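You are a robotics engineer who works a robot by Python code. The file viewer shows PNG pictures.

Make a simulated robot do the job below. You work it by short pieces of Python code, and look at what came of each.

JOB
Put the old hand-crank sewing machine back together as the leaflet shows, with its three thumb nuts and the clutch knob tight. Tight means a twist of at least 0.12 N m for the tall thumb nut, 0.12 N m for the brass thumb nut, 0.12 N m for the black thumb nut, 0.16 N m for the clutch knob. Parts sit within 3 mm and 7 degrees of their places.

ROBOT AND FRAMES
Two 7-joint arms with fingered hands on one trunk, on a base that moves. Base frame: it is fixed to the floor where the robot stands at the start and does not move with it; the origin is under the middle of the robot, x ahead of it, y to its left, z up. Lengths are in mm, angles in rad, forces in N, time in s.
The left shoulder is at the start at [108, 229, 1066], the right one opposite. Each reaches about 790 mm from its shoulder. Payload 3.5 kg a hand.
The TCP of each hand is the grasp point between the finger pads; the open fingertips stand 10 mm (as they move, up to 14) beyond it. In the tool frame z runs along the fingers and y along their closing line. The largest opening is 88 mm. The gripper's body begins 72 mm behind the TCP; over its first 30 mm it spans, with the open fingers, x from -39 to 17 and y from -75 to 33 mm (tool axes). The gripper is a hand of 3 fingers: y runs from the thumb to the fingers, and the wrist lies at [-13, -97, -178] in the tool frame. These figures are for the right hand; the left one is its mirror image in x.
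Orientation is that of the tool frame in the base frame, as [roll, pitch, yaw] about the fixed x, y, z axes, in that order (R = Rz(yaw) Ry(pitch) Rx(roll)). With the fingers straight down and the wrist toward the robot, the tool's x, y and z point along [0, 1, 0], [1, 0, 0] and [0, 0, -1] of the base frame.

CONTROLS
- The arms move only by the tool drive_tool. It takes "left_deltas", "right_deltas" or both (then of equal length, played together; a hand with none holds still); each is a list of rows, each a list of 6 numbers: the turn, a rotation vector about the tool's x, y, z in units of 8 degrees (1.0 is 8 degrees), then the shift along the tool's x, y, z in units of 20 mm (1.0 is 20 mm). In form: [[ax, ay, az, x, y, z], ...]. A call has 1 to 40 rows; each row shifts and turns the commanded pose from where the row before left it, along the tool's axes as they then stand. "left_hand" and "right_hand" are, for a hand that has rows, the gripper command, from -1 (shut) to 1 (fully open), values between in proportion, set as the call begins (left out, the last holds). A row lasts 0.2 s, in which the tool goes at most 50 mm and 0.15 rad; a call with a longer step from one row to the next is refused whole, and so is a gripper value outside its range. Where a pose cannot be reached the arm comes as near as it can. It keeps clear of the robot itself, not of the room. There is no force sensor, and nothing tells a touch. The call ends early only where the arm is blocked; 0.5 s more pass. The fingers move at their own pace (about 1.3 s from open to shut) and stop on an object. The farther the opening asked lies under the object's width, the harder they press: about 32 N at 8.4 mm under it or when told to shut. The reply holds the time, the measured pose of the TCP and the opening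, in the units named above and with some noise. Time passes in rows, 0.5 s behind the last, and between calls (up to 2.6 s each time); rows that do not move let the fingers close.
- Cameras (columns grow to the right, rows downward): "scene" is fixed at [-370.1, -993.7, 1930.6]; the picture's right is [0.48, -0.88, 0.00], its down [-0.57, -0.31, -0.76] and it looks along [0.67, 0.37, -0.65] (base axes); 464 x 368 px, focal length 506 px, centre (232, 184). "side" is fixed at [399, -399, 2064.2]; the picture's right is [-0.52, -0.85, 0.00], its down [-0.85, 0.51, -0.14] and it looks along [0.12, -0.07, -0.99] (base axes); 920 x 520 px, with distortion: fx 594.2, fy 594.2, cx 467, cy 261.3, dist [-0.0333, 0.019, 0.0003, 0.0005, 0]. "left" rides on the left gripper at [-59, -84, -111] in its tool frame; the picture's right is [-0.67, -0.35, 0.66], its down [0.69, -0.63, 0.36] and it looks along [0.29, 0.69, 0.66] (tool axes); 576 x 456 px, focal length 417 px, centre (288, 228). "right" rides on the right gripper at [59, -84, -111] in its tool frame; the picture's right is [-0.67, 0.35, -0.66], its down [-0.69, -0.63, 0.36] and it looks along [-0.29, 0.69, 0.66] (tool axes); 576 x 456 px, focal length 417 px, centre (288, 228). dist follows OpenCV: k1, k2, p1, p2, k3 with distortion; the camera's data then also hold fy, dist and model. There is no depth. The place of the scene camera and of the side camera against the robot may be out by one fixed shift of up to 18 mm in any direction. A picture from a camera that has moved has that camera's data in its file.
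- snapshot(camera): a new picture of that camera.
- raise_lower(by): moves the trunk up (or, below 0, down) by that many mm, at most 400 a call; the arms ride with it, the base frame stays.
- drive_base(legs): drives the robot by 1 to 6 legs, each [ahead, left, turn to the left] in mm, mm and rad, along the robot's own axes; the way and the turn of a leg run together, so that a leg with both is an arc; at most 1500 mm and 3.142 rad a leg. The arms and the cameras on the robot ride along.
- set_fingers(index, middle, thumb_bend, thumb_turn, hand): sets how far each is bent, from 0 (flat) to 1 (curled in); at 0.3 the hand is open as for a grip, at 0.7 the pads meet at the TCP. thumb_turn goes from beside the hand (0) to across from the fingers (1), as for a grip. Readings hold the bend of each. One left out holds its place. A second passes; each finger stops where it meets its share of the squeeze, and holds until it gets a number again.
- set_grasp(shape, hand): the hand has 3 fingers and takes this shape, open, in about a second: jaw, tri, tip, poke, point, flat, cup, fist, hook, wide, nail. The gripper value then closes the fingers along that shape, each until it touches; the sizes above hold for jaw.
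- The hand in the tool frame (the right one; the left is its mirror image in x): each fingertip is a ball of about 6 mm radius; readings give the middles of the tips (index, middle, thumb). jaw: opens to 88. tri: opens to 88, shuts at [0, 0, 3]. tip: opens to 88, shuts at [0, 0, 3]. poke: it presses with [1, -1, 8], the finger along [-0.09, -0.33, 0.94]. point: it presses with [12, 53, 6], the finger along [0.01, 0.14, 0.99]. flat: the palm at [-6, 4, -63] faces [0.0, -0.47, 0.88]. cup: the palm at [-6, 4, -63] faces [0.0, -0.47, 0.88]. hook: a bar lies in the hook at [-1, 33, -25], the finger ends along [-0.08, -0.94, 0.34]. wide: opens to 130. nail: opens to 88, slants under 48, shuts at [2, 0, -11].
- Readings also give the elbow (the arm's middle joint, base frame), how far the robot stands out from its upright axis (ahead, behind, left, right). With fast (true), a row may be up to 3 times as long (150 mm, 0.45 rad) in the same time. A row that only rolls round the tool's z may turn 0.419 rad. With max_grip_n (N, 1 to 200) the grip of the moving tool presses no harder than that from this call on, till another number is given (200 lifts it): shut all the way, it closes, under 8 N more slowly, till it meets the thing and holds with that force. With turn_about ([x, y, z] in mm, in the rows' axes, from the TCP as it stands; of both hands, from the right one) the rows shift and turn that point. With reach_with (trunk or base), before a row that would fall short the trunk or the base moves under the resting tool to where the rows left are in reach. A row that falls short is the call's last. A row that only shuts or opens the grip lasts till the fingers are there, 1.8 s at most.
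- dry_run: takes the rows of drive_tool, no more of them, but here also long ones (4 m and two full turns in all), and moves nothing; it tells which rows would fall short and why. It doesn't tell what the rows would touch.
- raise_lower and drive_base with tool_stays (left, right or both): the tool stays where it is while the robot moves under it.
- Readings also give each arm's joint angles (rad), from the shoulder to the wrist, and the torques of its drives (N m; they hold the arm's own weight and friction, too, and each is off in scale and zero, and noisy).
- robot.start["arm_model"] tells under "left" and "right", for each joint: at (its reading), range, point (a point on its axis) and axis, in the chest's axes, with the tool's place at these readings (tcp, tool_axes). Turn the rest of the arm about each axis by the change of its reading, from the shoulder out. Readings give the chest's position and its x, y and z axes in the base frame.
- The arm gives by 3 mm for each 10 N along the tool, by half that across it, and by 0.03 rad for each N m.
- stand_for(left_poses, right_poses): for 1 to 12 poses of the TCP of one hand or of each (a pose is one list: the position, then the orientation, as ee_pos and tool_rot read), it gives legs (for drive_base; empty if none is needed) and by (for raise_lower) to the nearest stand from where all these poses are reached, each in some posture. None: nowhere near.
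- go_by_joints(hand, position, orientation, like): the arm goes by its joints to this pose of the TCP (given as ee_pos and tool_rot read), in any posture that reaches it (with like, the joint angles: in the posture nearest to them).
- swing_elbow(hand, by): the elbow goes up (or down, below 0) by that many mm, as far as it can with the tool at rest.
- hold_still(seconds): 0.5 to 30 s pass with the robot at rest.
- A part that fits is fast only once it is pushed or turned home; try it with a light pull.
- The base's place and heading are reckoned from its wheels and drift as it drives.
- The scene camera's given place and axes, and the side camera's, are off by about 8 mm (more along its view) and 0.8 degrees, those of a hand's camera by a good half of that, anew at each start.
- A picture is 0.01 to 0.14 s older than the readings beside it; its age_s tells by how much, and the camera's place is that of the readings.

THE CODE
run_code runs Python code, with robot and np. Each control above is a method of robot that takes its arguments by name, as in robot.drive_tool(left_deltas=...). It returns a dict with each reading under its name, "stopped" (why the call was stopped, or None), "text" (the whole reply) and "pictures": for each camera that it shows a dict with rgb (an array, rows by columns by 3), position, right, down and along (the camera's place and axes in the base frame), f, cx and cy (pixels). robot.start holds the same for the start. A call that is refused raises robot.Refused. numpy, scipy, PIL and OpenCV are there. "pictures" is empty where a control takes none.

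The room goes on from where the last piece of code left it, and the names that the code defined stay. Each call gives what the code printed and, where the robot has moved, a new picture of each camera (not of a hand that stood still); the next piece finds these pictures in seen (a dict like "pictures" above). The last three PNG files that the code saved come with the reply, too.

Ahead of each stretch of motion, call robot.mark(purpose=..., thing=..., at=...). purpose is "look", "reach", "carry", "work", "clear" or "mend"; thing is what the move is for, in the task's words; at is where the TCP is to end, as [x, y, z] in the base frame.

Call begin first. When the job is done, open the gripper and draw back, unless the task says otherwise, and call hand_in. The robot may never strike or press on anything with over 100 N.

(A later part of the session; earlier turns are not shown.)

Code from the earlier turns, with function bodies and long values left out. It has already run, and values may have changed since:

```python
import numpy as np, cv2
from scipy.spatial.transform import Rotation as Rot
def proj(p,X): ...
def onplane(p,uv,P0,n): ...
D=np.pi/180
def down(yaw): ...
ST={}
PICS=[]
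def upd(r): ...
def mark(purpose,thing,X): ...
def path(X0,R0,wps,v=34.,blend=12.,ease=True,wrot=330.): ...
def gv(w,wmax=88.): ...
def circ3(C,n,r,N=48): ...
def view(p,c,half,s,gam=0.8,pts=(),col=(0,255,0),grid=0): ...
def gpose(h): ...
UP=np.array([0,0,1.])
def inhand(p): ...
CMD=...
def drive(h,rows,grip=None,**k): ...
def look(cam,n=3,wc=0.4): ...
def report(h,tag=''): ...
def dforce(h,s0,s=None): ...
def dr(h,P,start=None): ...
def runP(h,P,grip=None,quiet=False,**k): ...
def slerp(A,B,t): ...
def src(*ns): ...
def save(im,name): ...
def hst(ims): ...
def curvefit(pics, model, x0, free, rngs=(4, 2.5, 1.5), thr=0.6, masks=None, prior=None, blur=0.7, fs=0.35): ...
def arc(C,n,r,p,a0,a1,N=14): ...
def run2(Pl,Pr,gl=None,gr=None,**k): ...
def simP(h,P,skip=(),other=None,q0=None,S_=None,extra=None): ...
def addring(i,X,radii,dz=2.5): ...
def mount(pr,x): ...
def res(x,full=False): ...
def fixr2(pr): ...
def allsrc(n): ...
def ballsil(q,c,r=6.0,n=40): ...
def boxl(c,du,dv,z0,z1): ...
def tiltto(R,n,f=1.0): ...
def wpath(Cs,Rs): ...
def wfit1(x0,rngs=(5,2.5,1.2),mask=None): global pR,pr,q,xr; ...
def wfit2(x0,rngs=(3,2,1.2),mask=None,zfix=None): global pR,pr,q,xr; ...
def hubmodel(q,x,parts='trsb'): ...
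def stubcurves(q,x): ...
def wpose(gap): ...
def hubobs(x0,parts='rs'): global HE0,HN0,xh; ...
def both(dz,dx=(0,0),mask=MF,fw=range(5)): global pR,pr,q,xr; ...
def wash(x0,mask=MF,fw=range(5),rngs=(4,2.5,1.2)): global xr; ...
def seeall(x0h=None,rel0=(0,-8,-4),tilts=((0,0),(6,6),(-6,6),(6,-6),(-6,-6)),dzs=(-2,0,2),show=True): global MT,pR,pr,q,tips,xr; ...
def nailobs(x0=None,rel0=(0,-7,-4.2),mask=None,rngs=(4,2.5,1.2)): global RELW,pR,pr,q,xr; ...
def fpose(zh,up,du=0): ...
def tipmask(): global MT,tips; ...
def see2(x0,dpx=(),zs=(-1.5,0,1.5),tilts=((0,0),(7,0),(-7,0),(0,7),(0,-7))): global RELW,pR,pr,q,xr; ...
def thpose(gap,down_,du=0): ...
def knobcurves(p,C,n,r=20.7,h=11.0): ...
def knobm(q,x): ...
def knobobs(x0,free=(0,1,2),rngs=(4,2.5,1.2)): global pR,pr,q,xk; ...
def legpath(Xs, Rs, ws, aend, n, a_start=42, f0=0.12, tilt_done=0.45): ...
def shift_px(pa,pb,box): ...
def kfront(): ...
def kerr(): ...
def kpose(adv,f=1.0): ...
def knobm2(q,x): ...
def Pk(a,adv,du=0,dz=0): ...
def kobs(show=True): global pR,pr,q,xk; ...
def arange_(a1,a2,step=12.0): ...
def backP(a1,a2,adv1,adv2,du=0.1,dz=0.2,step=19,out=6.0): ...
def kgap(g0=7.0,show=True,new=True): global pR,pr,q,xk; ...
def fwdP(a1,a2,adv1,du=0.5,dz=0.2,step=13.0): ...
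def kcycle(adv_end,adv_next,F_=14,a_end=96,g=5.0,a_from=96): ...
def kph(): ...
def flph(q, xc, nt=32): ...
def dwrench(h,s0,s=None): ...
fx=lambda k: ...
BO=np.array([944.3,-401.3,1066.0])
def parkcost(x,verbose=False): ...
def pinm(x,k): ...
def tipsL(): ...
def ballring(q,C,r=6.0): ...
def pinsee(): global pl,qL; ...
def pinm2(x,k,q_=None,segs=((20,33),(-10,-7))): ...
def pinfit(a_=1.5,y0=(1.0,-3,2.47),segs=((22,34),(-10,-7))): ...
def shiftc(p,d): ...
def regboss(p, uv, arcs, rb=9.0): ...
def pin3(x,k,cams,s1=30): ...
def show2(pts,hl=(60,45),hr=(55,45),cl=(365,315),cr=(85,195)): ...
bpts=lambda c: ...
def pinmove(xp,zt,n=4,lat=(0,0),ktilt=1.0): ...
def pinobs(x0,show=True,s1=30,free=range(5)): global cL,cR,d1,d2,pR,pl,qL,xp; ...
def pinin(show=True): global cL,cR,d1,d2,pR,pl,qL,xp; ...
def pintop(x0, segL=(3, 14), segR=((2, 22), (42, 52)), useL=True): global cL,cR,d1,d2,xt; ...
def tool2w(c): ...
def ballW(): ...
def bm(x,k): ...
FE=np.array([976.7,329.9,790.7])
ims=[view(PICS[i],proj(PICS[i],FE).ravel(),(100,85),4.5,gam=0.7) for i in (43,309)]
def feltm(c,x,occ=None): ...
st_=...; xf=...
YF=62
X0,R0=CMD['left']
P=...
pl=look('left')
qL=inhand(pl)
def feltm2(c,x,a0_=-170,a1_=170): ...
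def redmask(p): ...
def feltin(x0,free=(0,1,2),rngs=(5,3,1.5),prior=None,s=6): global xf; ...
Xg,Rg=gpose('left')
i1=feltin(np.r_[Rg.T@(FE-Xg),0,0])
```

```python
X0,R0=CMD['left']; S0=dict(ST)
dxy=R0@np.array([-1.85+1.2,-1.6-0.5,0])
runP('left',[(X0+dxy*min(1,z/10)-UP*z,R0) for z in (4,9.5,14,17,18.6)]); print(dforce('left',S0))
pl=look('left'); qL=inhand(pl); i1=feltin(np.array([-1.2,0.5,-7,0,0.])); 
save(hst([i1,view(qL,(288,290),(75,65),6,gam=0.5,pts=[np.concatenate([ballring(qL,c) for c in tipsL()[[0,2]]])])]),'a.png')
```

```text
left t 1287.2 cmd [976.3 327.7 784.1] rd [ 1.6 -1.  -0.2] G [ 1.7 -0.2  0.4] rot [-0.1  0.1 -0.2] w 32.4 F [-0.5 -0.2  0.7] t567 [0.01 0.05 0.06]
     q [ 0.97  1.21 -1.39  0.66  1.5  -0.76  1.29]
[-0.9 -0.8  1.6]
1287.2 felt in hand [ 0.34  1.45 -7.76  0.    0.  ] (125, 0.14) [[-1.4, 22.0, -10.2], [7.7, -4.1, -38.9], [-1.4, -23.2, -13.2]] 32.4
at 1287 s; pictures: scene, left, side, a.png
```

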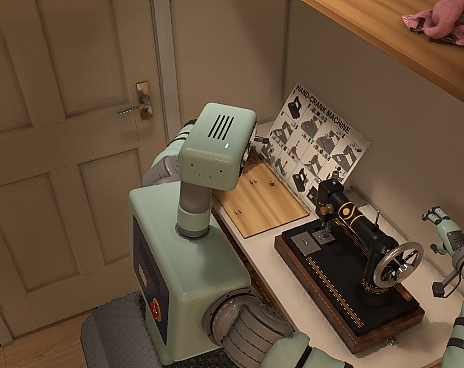

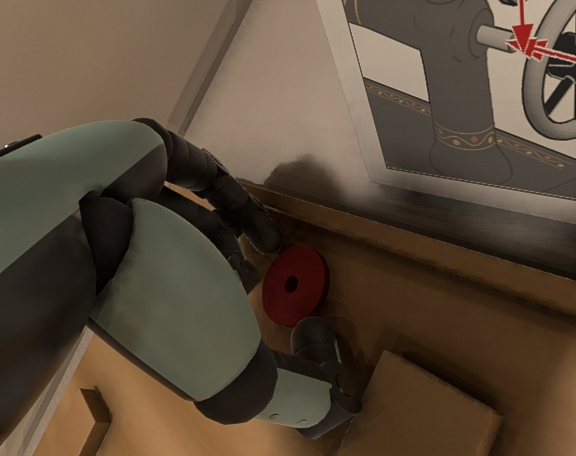

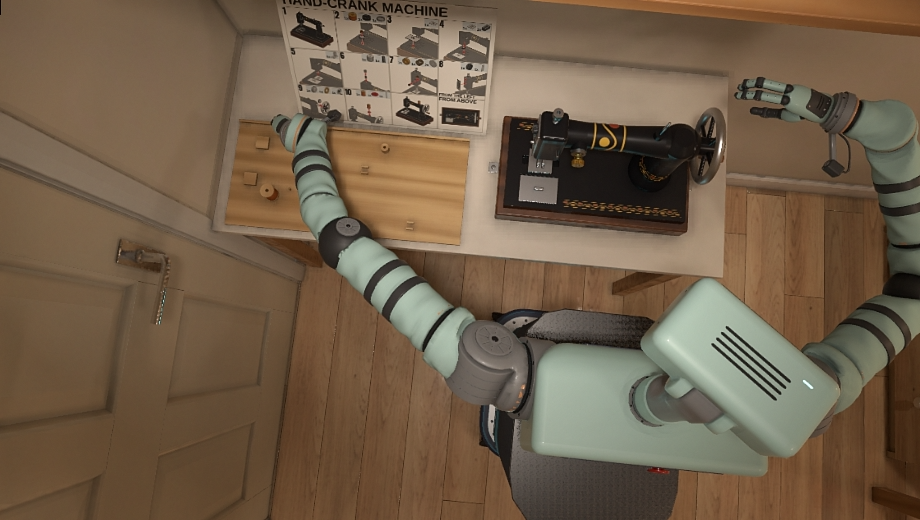

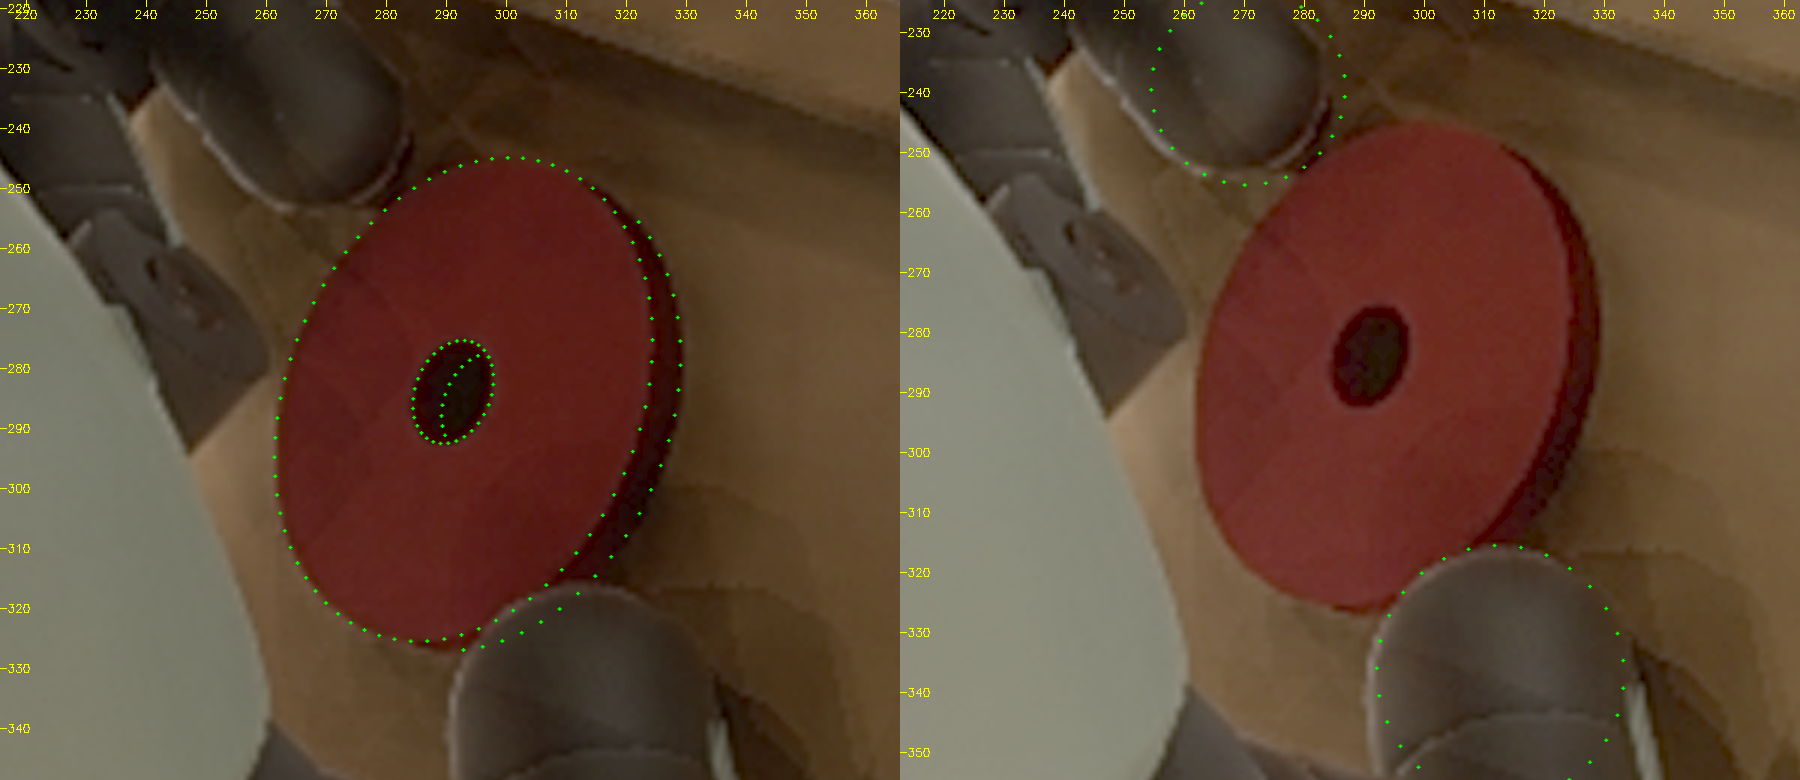

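```python
X0,R0=CMD['left']
dxy=R0@np.array([1.7,0.9,0])
runP('left',[(X0+dxy+UP*0.2,R0),(X0+dxy-UP*0.8,R0)]); print(dforce('left',S0))
pl=look('left'); qL=inhand(pl); i1=feltin(np.array([-1.2,0.5,-7.8,0,0.])); save(i1,'a.png')
```

```text
left t 1287.8 cmd [975.2 329.3 783.3] rd [ 0.6 -1.8  1.6] G [ 0.4 -1.5  0.4] rot [ 0.   0.1 -0.2] w 32.7 F [1.1 0.4 1.3] t567 [ 0.11 -0.19 -0.01]
     q [ 0.97  1.22 -1.39  0.67  1.5  -0.75  1.3 ]
[ 0.7 -0.3  2.2]
1287.8 felt in hand [-1.67  1.61 -8.19  0.    0.  ] (125, 0.13) [[-1.4, 22.2, -11.0], [7.7, -4.1, -38.9], [-1.4, -23.2, -13.2]] 32.7
at 1288 s; pictures: scene, side, a.png
```

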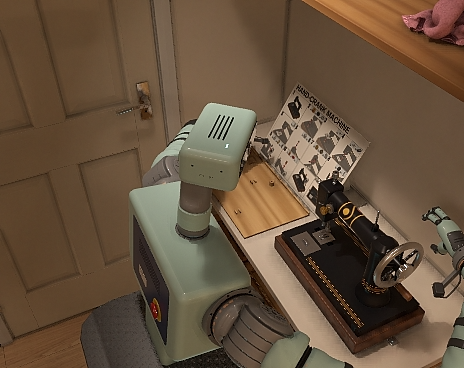

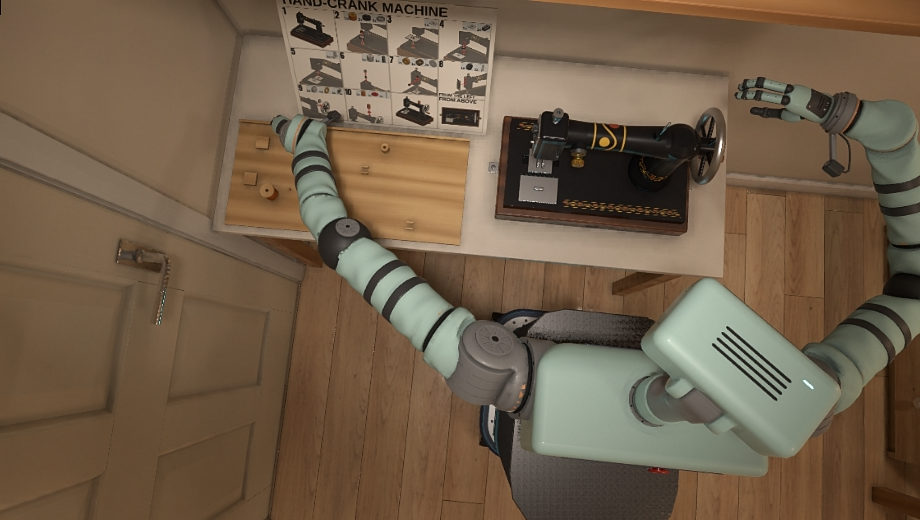

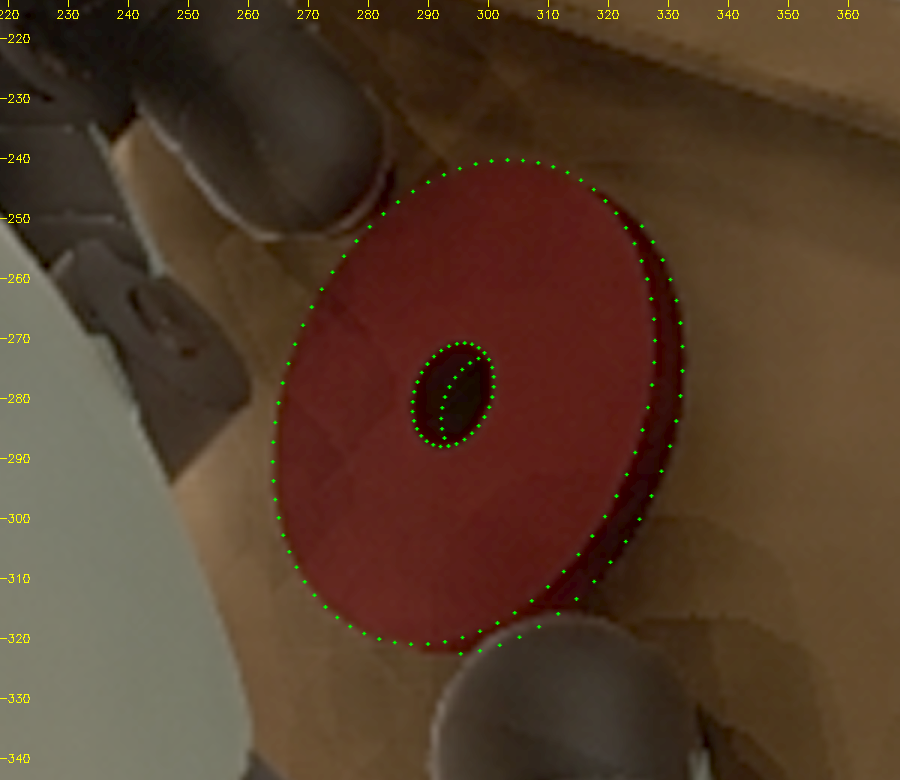

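```python
r=drive('left',[[0]*6],-1,max_grip_n=2); report('left')
pl=look('left'); qL=inhand(pl); i1=feltin(np.array([-1.5,0.8,-8.2,0,0.]),free=range(5),prior=[3,3,1.5,6,6]); save(i1,'a.png')
```

```text
left t 1288.9 cmd [975.2 329.3 783.3] rd [ 0.3 -1.9  1.4] G [-0.  -1.6  0.3] rot [-0.   0.1 -0.2] w 23.2 F [0.5 0.5 0.5] t567 [ 0.13 -0.02 -0.05]
1288.9 felt in hand [-1.47 -1.82 -8.12 -0.25  0.13] (111, 0.16) [[-2.0, 15.4, -11.0], [6.3, -3.0, -41.9], [-0.9, -19.1, -11.9]] 23.2
at 1289 s; pictures: scene, left, side, a.png
```

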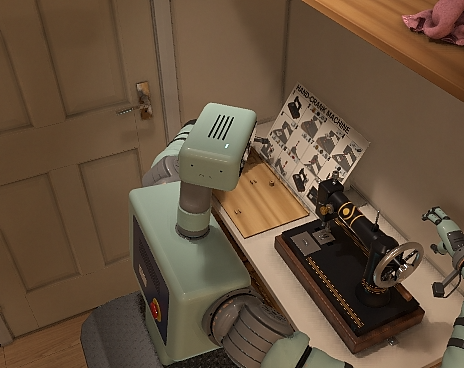

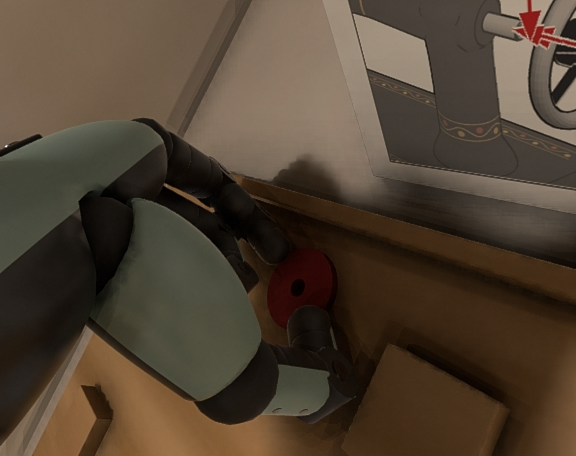

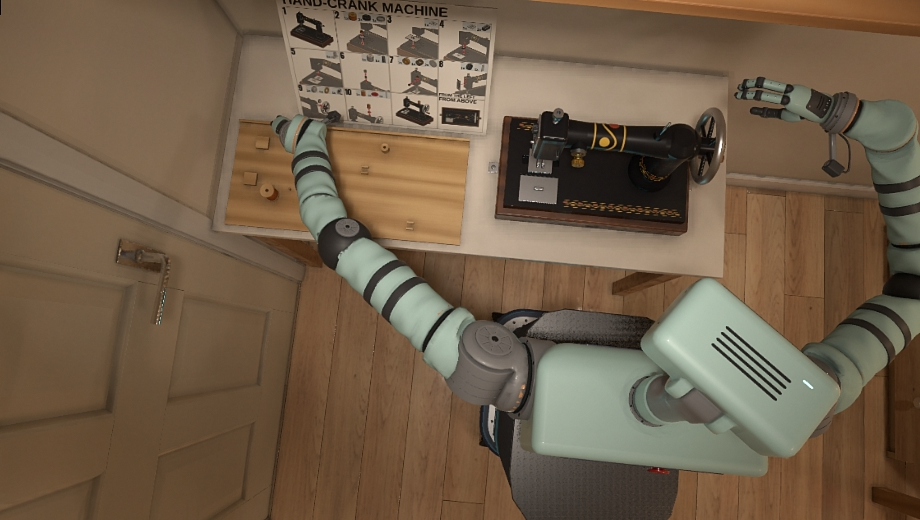

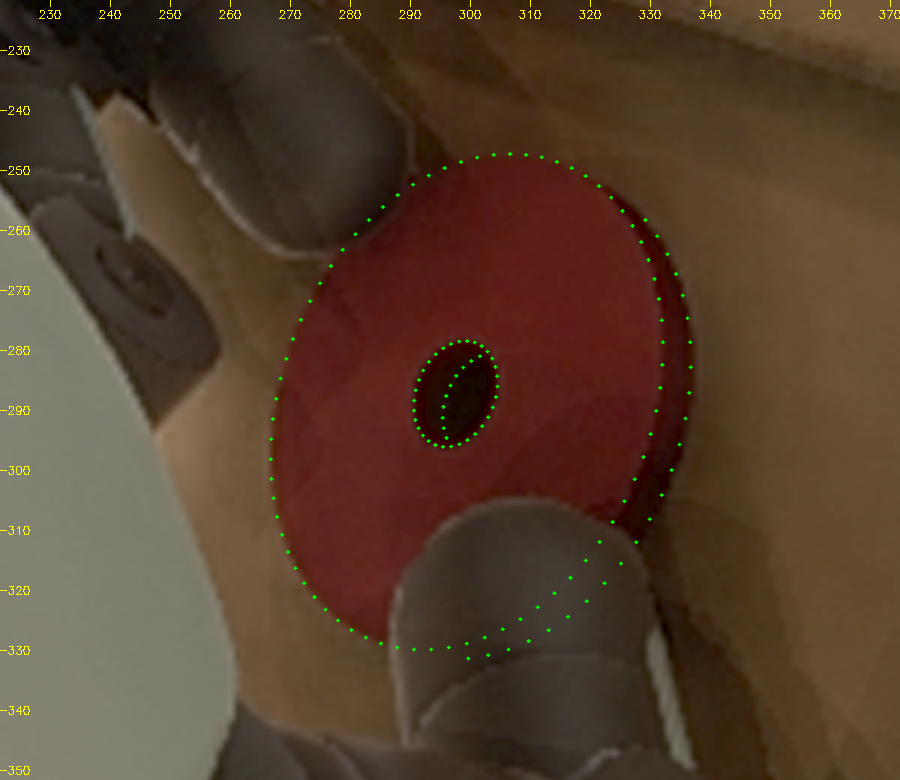

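```python
X0,R0=CMD['left']; SD=np.array([964.4,121.4,803.]); RS_=down(48)
XS=SD-RS_@np.array([-1.5,-0.8,0])+np.array([0.6,-0.5,0]); XS[2]=798.3
P=[]
for s,z in [(0,5),(0.04,13),(0.22,21),(0.5,24),(0.78,23.5),(0.95,22),(1.0,19),(1.0,15)]:
    X=X0+(XS-X0)*s; X[2]=X0[2]+z; P.append((X,slerp(R0,RS_,s)))
o=simP('left',P,skip=('board','table','stand')); print(P[-1][0].round(1))
mark('carry','red felt',P[-1][0])
runP('left',P,fast=True)
pl=look('left'); qL=inhand(pl); i1=feltin(np.array([-1.5,-1,-8.2,0,0.]),free=range(5),prior=[4,4,2,8,8],rngs=(8,5,3,1.5)); save(i1,'a.png')
Xg,Rg=gpose('left'); print((Xg+Rg@xf[:3]).round(1))
```

```text
left rows 8 err 0.2 dq 0.28 m 0.61 q [ 1.07  1.41 -1.48  1.62  1.05 -1.12  2.1 ] 
    clear [(6.2, 'rail', 0, 0)] 
[964.4 122.5 798.3]
left t 1291.0 cmd [964.4 122.5 798.3] rd [0.3 0.2 1.2] G [-1.  -0.5  2.1] rot [-0.1  0.   0.1] w 20.8 F [1.4 1.  2.6] t567 [ 0.49  0.28 -0.06]
     q [ 1.09  1.43 -1.5   1.65  1.06 -1.12  2.12]
1291.0 felt in hand [-3.81 -1.57 -6.77 -0.06 -0.25] (107, 0.13) [[-2.9, 15.4, -11.4], [6.5, -2.7, -42.7], [-1.5, -18.2, -10.9]] 20.8
[965.3 118.3 807.2]
at 1291 s; pictures: scene, left, side, a.png
```

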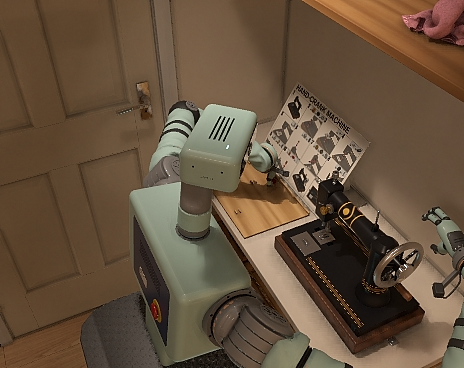

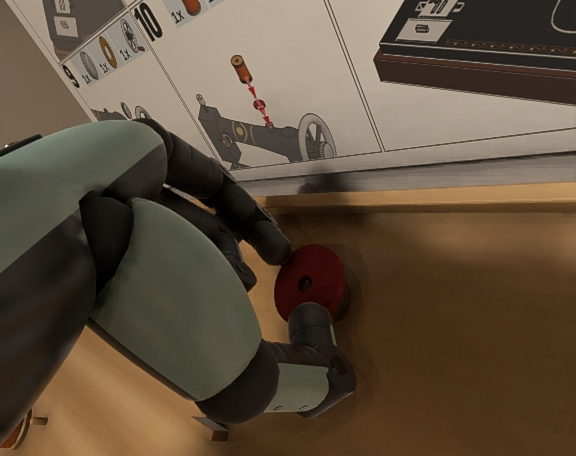

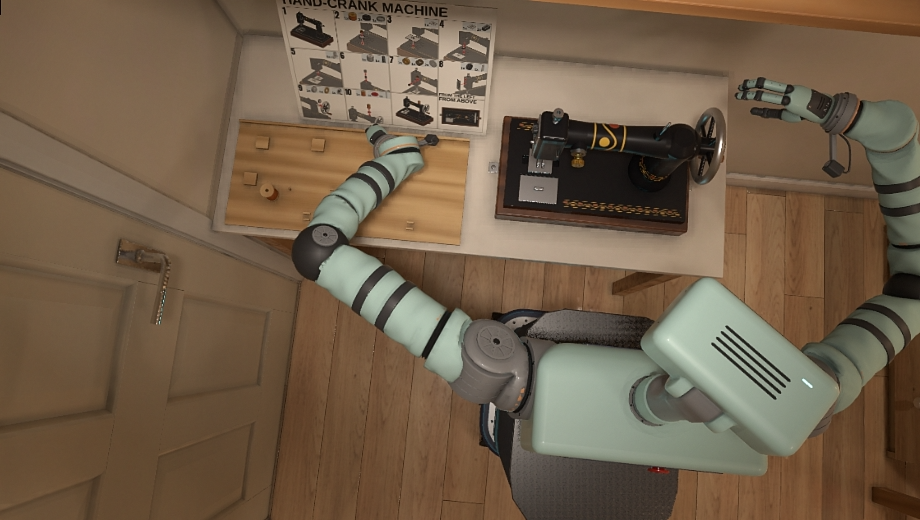

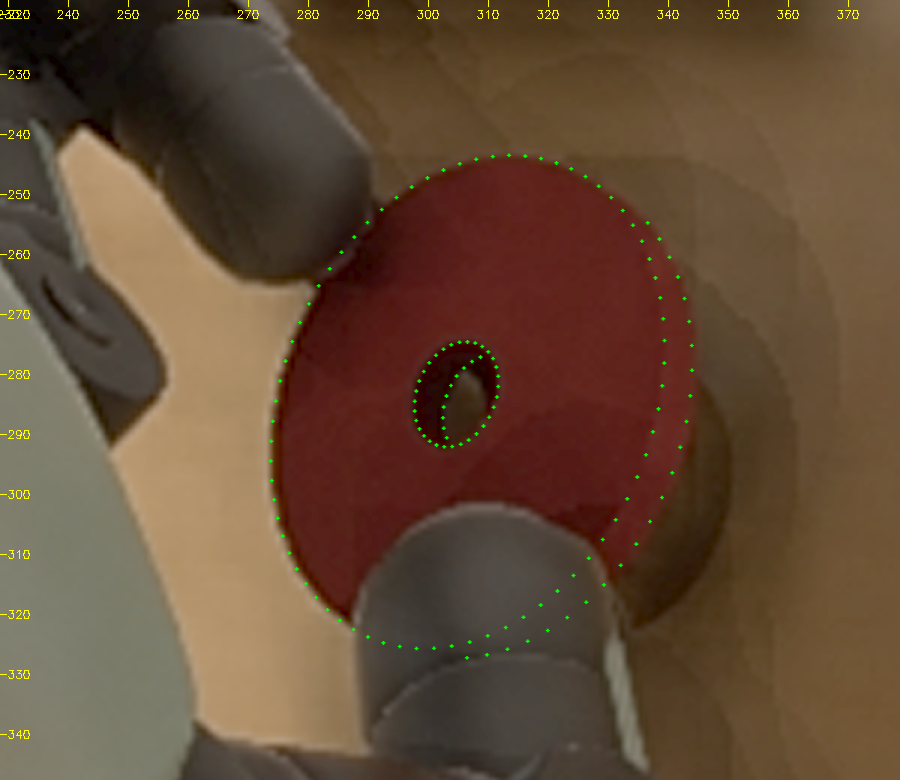

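```python
X0,R0=CMD['left']; mark('reach','red felt',X0+UP*9)
RT_=down(30); XT=np.array([965.0,119.5,820.])
P=[(X0,R0)]+[(X0+(XT-X0)*s,slerp(R0,RT_,s2)) for s,s2 in((0.15,0),(0.45,0.25),(0.75,0.6),(0.93,0.87),(1,1))]
runP('left',P,grip=gv(38))
pl=look('left'); qL=inhand(pl); Xg,Rg=gpose('left'); i1=feltin(np.r_[Rg.T@(np.array([965.3,118.3,805.5])-Xg),0,0],free=range(5),prior=[4,4,2,8,8],rngs=(8,5,3,1.5)); save(i1,'a.png'); print((Xg+Rg@xf[:3]).round(1))
```

```text
left t 1294.0 cmd [965.  119.5 820. ] rd [ 0.4 -0.2 -0.5] G [ 0.4 -0.2 -0.7] rot [ 0.1  0.1 -0.1] w 38.8 F [-0.4 -0.3  1. ] t567 [-0.01  0.01  0.01]
     q [ 1.09  1.53 -1.49  1.7   0.99 -0.85  1.75]
1294.0 felt in hand [-2.33 -0.54 12.06 -4.77  3.1 ] (81, 0.21) [[-0.4, 24.2, -10.6], [6.7, -2.9, -40.3], [-1.3, -26.1, -10.9]] 38.8
[966.1 117.1 807.2]
at 1294 s; pictures: scene, left, side, a.png
```

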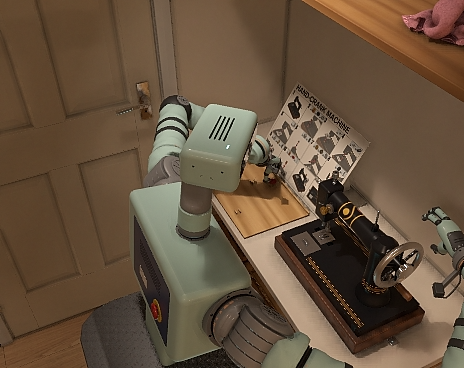

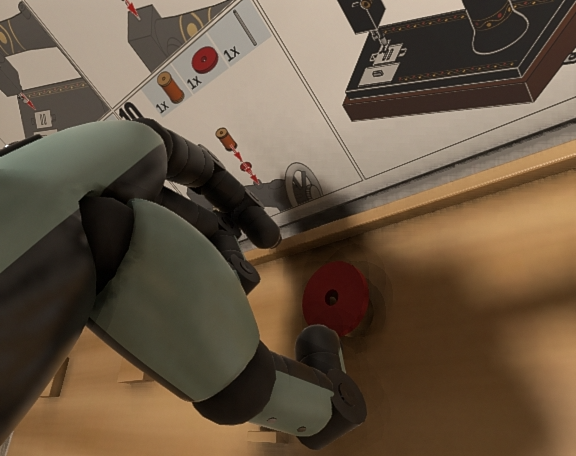

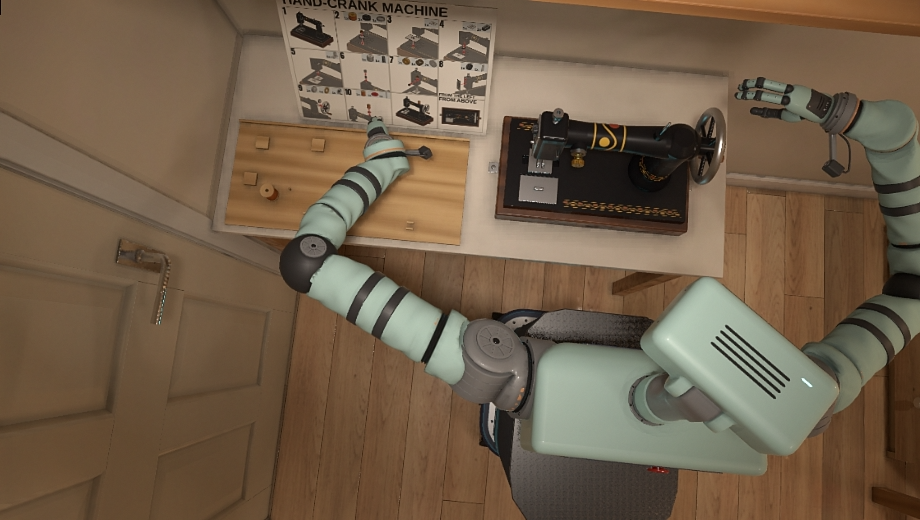

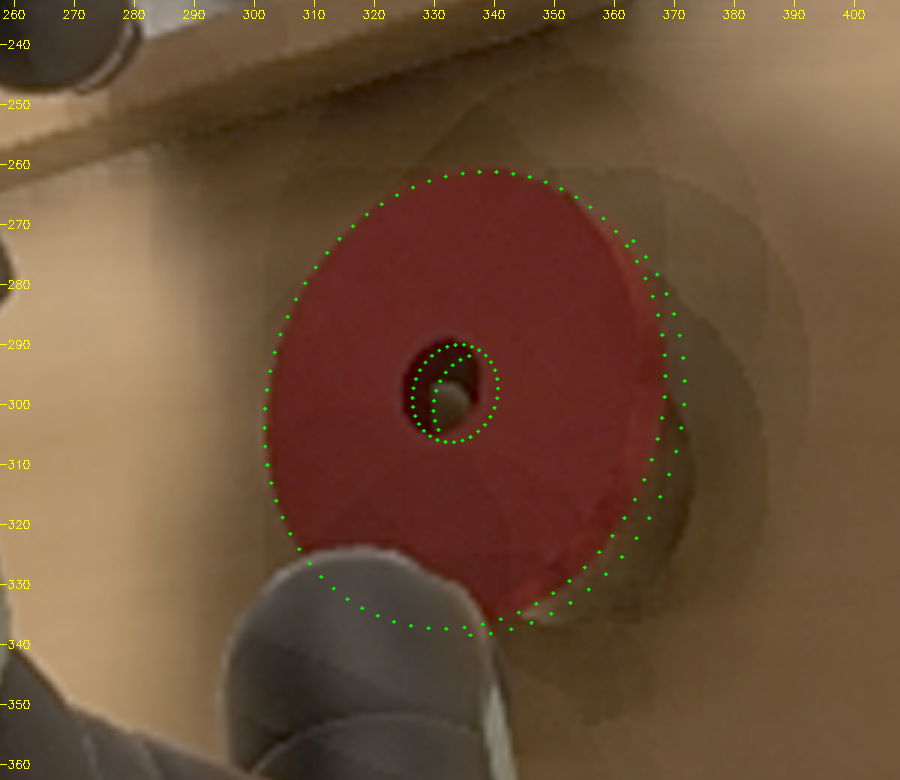

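```python
def feltm2(c,x):
    n=Rot.from_rotvec(np.array([x[3],x[4],0])*D).as_matrix()@np.array([0,0,-1.]); C=np.array(x[:3])
    return [arc(C,n,14.0,c,85,275,50),circ3(C,n,3.0,32),arc(C-n*2.5,n,14.0,c,-75,75,36)]
i1=feltin(np.r_[onplane(qL,(331.2,297.6),np.array([0,0,13.]),UP),0,0],free=range(3),rngs=(3,1.8,1.2)); FW=Xg+Rg@xf[:3]; print(FW.round(1))
X0,R0=CMD['left']; XG_=X0+R0@(xf[:3]-np.array([0.5,1.3,2.3]))
print(XG_.round(1))
upd(robot.set_grasp(shape='tri',hand='left'))
P=[(X0,R0)]+[(X0+(XG_-X0)*np.array([min(1,s*1.6)]*2+[s]),R0) for s in (0.25,0.55,0.8,0.95,1)]
mark('reach','red felt',XG_)
runP('left',P,grip=gv(34))
pl=look('left'); qL=inhand(pl); i2=feltin(np.array([0.5,1.3,2.3,0,0]),free=range(3),rngs=(5,3,1.5)); save(hst([i1,i2]),'a.png')
```

```text
1294.0 felt in hand [-1.98  0.09 11.72  0.    0.  ] (104, 0.19) [[-0.4, 24.2, -10.6], [6.7, -2.9, -40.3], [-1.3, -26.1, -10.9]] 38.8
[966.5 117.7 807.5]
[965.2 116.7 810.6]
left t 1297.4 cmd [965.2 116.7 810.6] rd [ 0.4 -0.7 -0.3] G [-0.6 -0.2 -1.8] rot [ 0.1  0.1 -0. ] w 33.7 F [ 0.4 -0.3 -0.3] t567 [ 0.03 -0.03 -0.02]
     q [ 1.07  1.51 -1.49  1.69  0.96 -0.85  1.77]
1297.4 felt in hand [1.18 2.16 3.24 0.   0.  ] (107, 0.24) [[-7.3, 23.5, 5.2], [8.0, 22.9, 3.0], [0.0, -24.0, 1.8]] 33.7
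at 1297 s; pictures: scene, left, side, a.png
```

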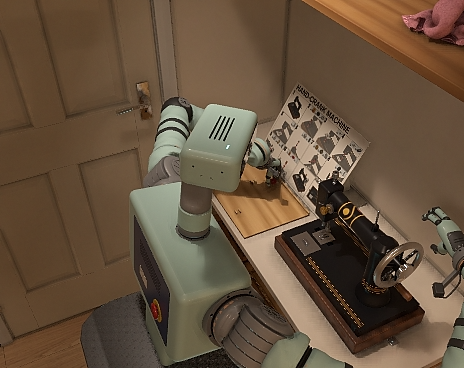

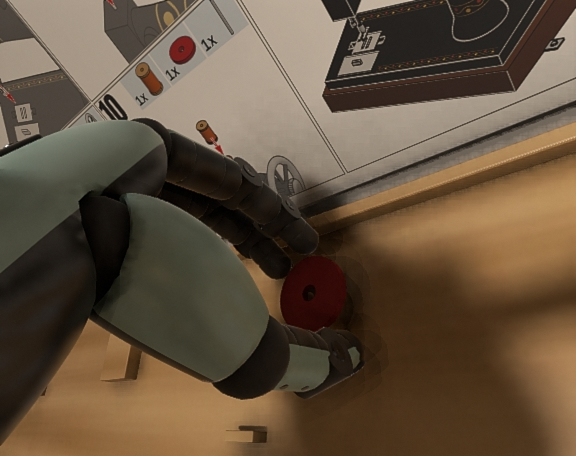

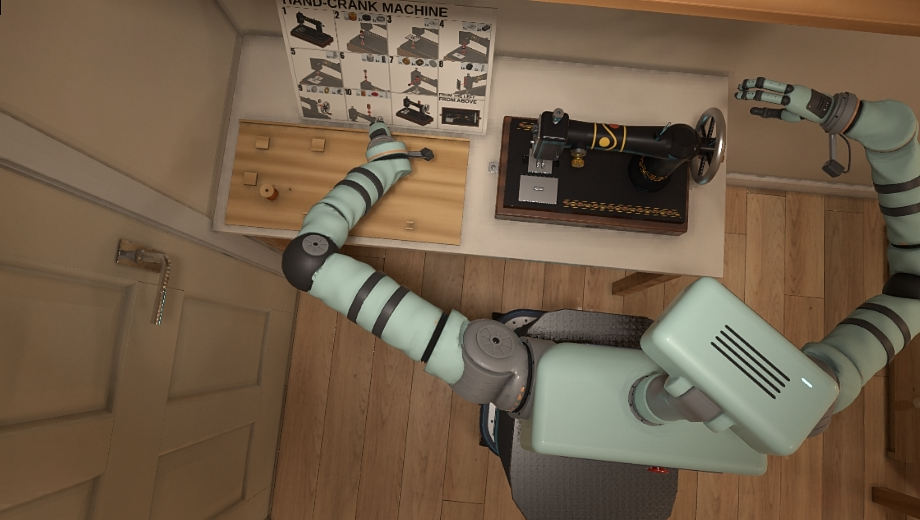

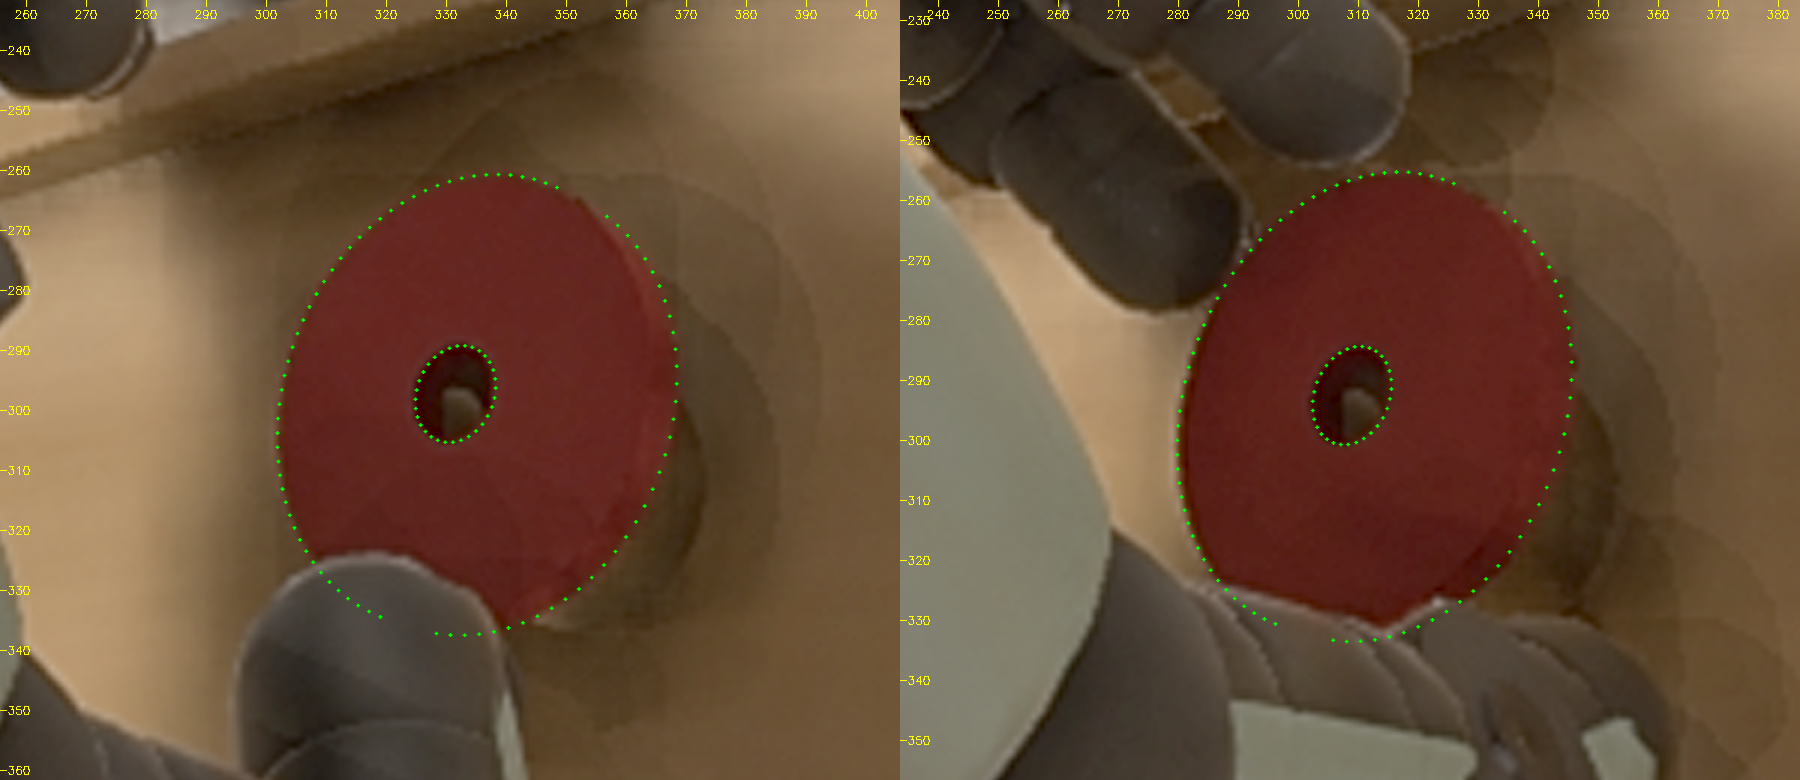

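```python
X0,R0=CMD['left']
runP('left',[(X0+R0@np.array([0.4,0.6,1.3]),R0)],quiet=True)
r=drive('left',[[0]*6],-1,max_grip_n=3); report('left')
pl=look('left'); qL=inhand(pl); i2=feltin(np.array([0.5,1.3,2.0,0,0]),free=range(5),prior=[4,4,2,8,8],rngs=(5,3,1.5)); save(hst([i2]),'a.png')
```

```text
left t 1299.0 cmd [965.5 117.4 809.3] rd [-0.9 -1.   0. ] G [-0.4 -0.8 -0.2] rot [ 0.1  0.  -0. ] w 20.2 F [ 0.4  0.  -0.2] t567 [-0.01  0.01  0.03]
1299.0 felt in hand [ 0.11 -1.29  0.49  6.03  6.3 ] (42, 0.24) [[-8.2, 14.4, 3.9], [8.4, 16.0, 2.4], [0.7, -19.0, 2.2]] 20.2
at 1299 s; pictures: scene, left, side, a.png
```

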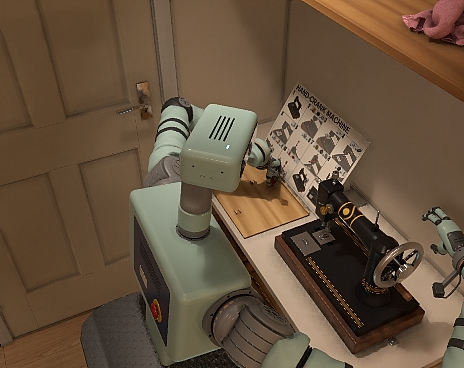

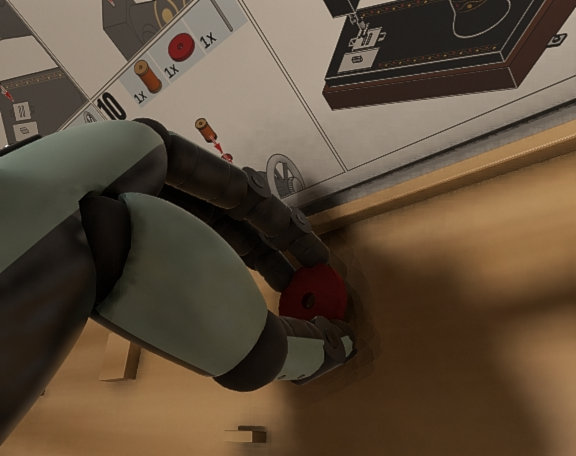

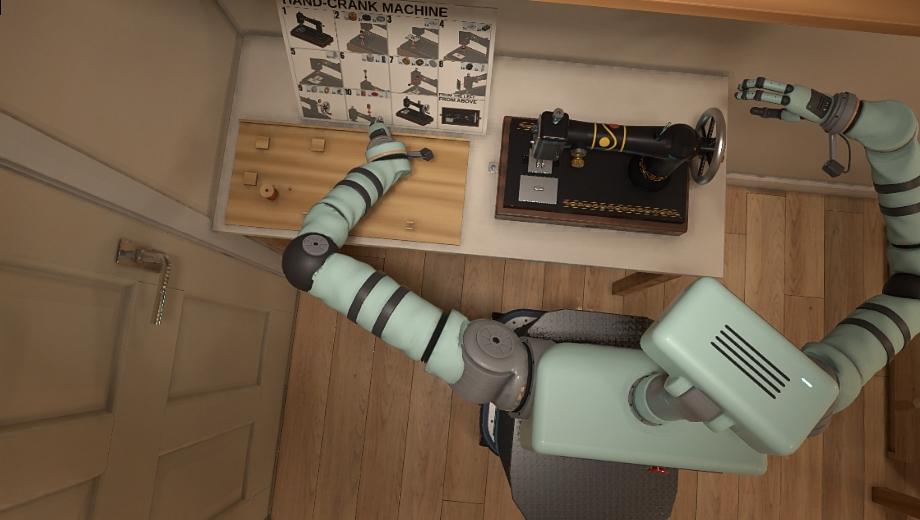

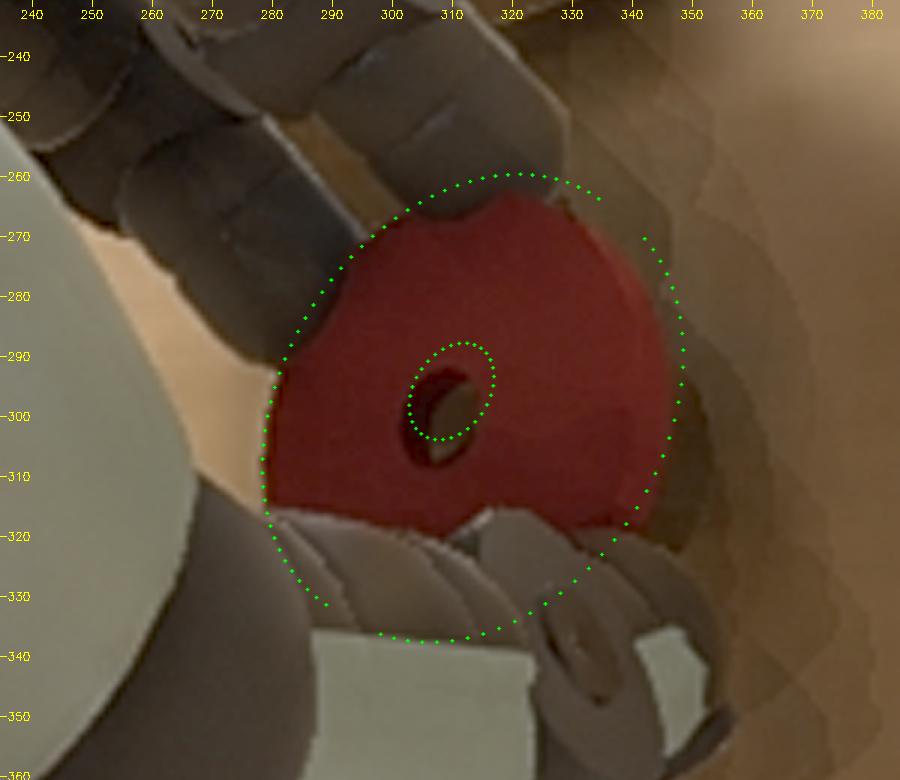

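```python
def feltin2(x0=None,free=range(5),s=6):
    global xf
    m=~(cv2.dilate(redmask(pl).astype(np.uint8),np.ones((5,5),np.uint8))>0)
    yy,xx=np.mgrid[:456,:576]
    for c,rad in zip(tipsL(),(19,19,19)):
        u_=proj(qL,c).ravel(); m|=np.hypot(xx-u_[0],yy-u_[1])<rad
    m|=(yy>313)
    hm=np.hypot(xx-308,yy-300)<12; m&=~hm
    xf,st_,E=curvefit([qL],lambda x,k:feltm2(qL,x),x0,free,rngs=(2.5,1.6,1.0),thr=0.3,masks=[m],prior=[3,3,1.5,6,6]); print(ST['clock'],'felt in hand',xf.round(2),st_,ST['left_fingertips'],ST['left_width'])
    return view(qL,(310,295),(60,55),7,gam=0.6,pts=[np.concatenate(feltm2(qL,xf))])
i1=feltin2(np.r_[onplane(qL,(308,300.3),np.array([0,0,2.]),UP),0,0]); pl0=pl
X0,R0=CMD['left']; mark('carry','red felt',BO+UP*10)
runP('left',[(X0+UP*z,R0) for z in (2,6,11,15)])
pl=look('left'); qL=inhand(pl); i2=feltin2(xf); save(hst([i1,i2]),'a.png')
```

```text
1299.0 felt in hand [ 1.85 -1.77  1.15 -1.43  2.1 ] (48, 0.07) [[-8.2, 14.4, 3.9], [8.4, 16.0, 2.4], [0.7, -19.0, 2.2]] 20.2
left t 1300.2 cmd [965.5 117.4 824.3] rd [-2.  -0.1  0. ] G [-1.1  0.1  0.6] rot [0.  0.1 0. ] w 19.3 F [ 1.1  0.2 -1.1] t567 [ 0.07  0.02 -0.04]
     q [ 1.09  1.54 -1.48  1.71  1.   -0.87  1.75]
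1300.2 felt in hand [ 2.19 -1.6   1.58 -1.59 -1.65] (46, 0.09) [[-7.1, 13.6, 4.3], [8.4, 15.6, 3.6], [0.7, -19.0, 2.2]] 19.3
at 1300 s; pictures: scene, left, side, a.png
```

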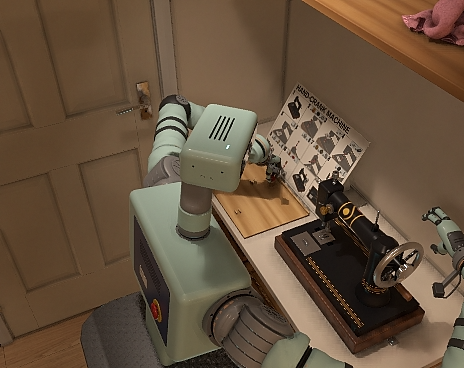

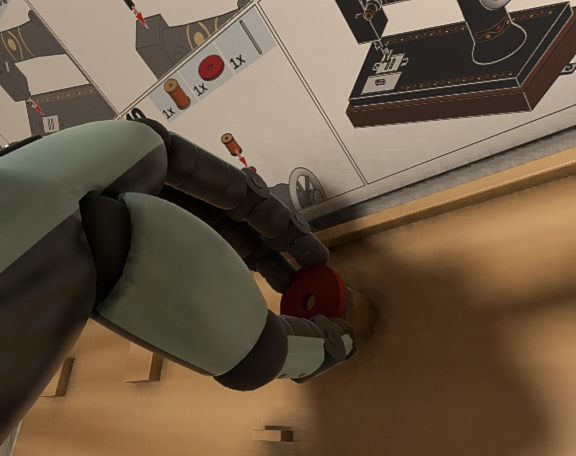

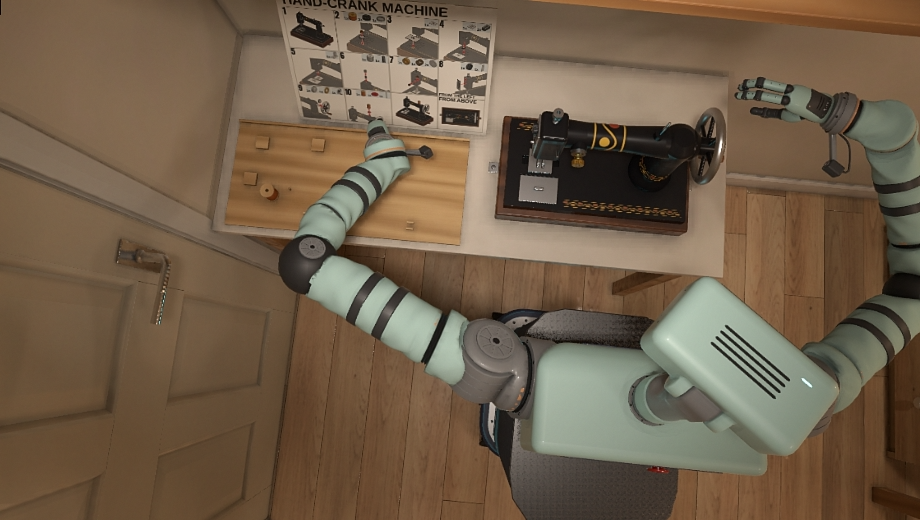

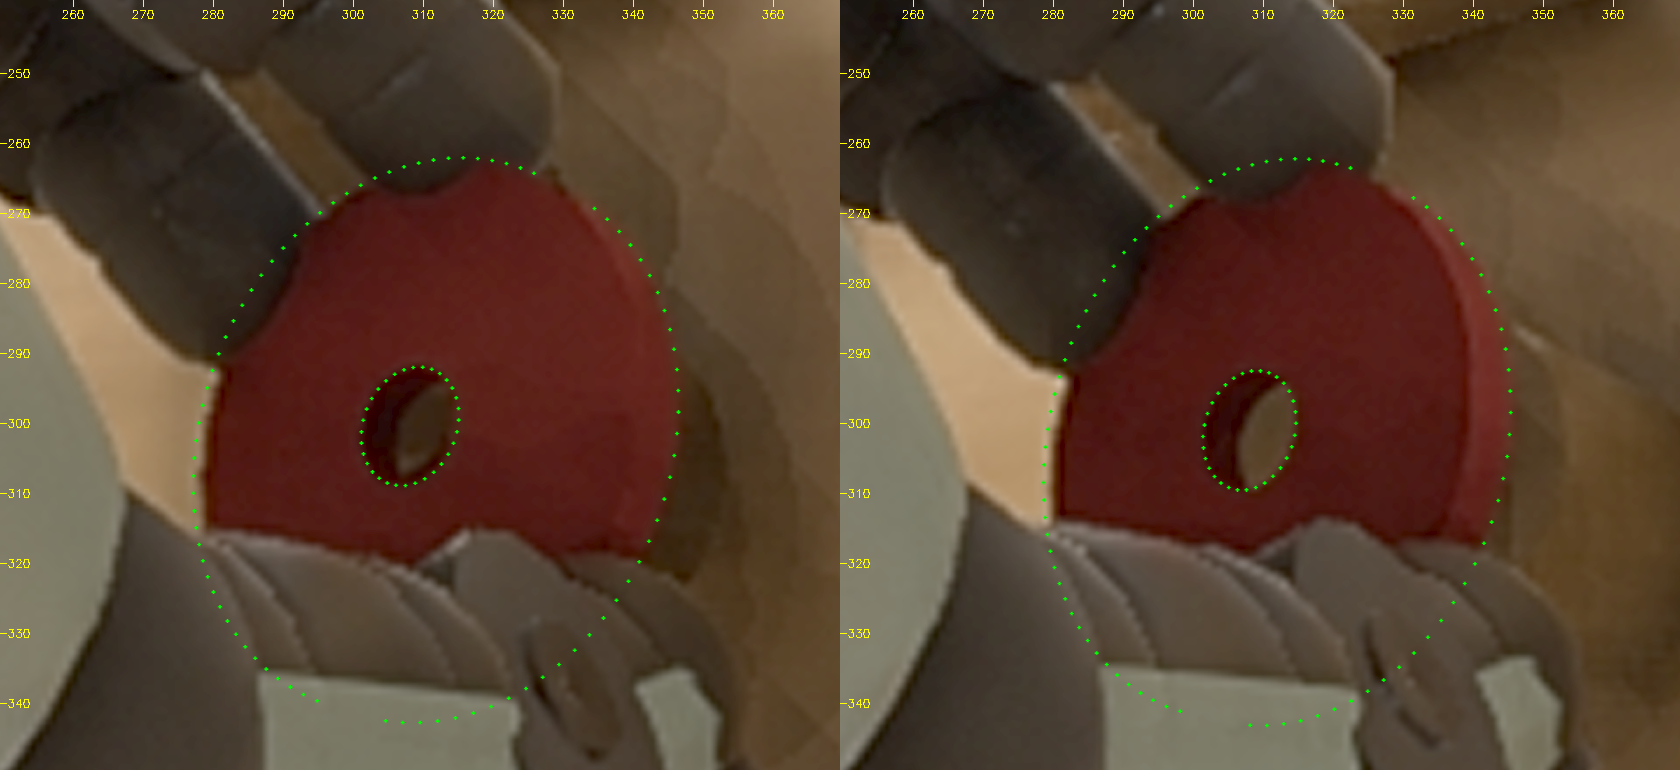

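```python
upd(robot.hold_still(seconds=1.2))
pl=look('left'); qL=inhand(pl); i3=feltin2(xf); save(hst([i2,i3]),'a.png')
```

```text
1301.4 felt in hand [ 2.17 -1.59  1.57 -1.25 -1.42] (45, 0.09) [[-7.1, 13.6, 4.3], [8.4, 15.6, 3.6], [0.7, -19.0, 2.2]] 19.3
at 1301 s; pictures: scene, side, a.png
```

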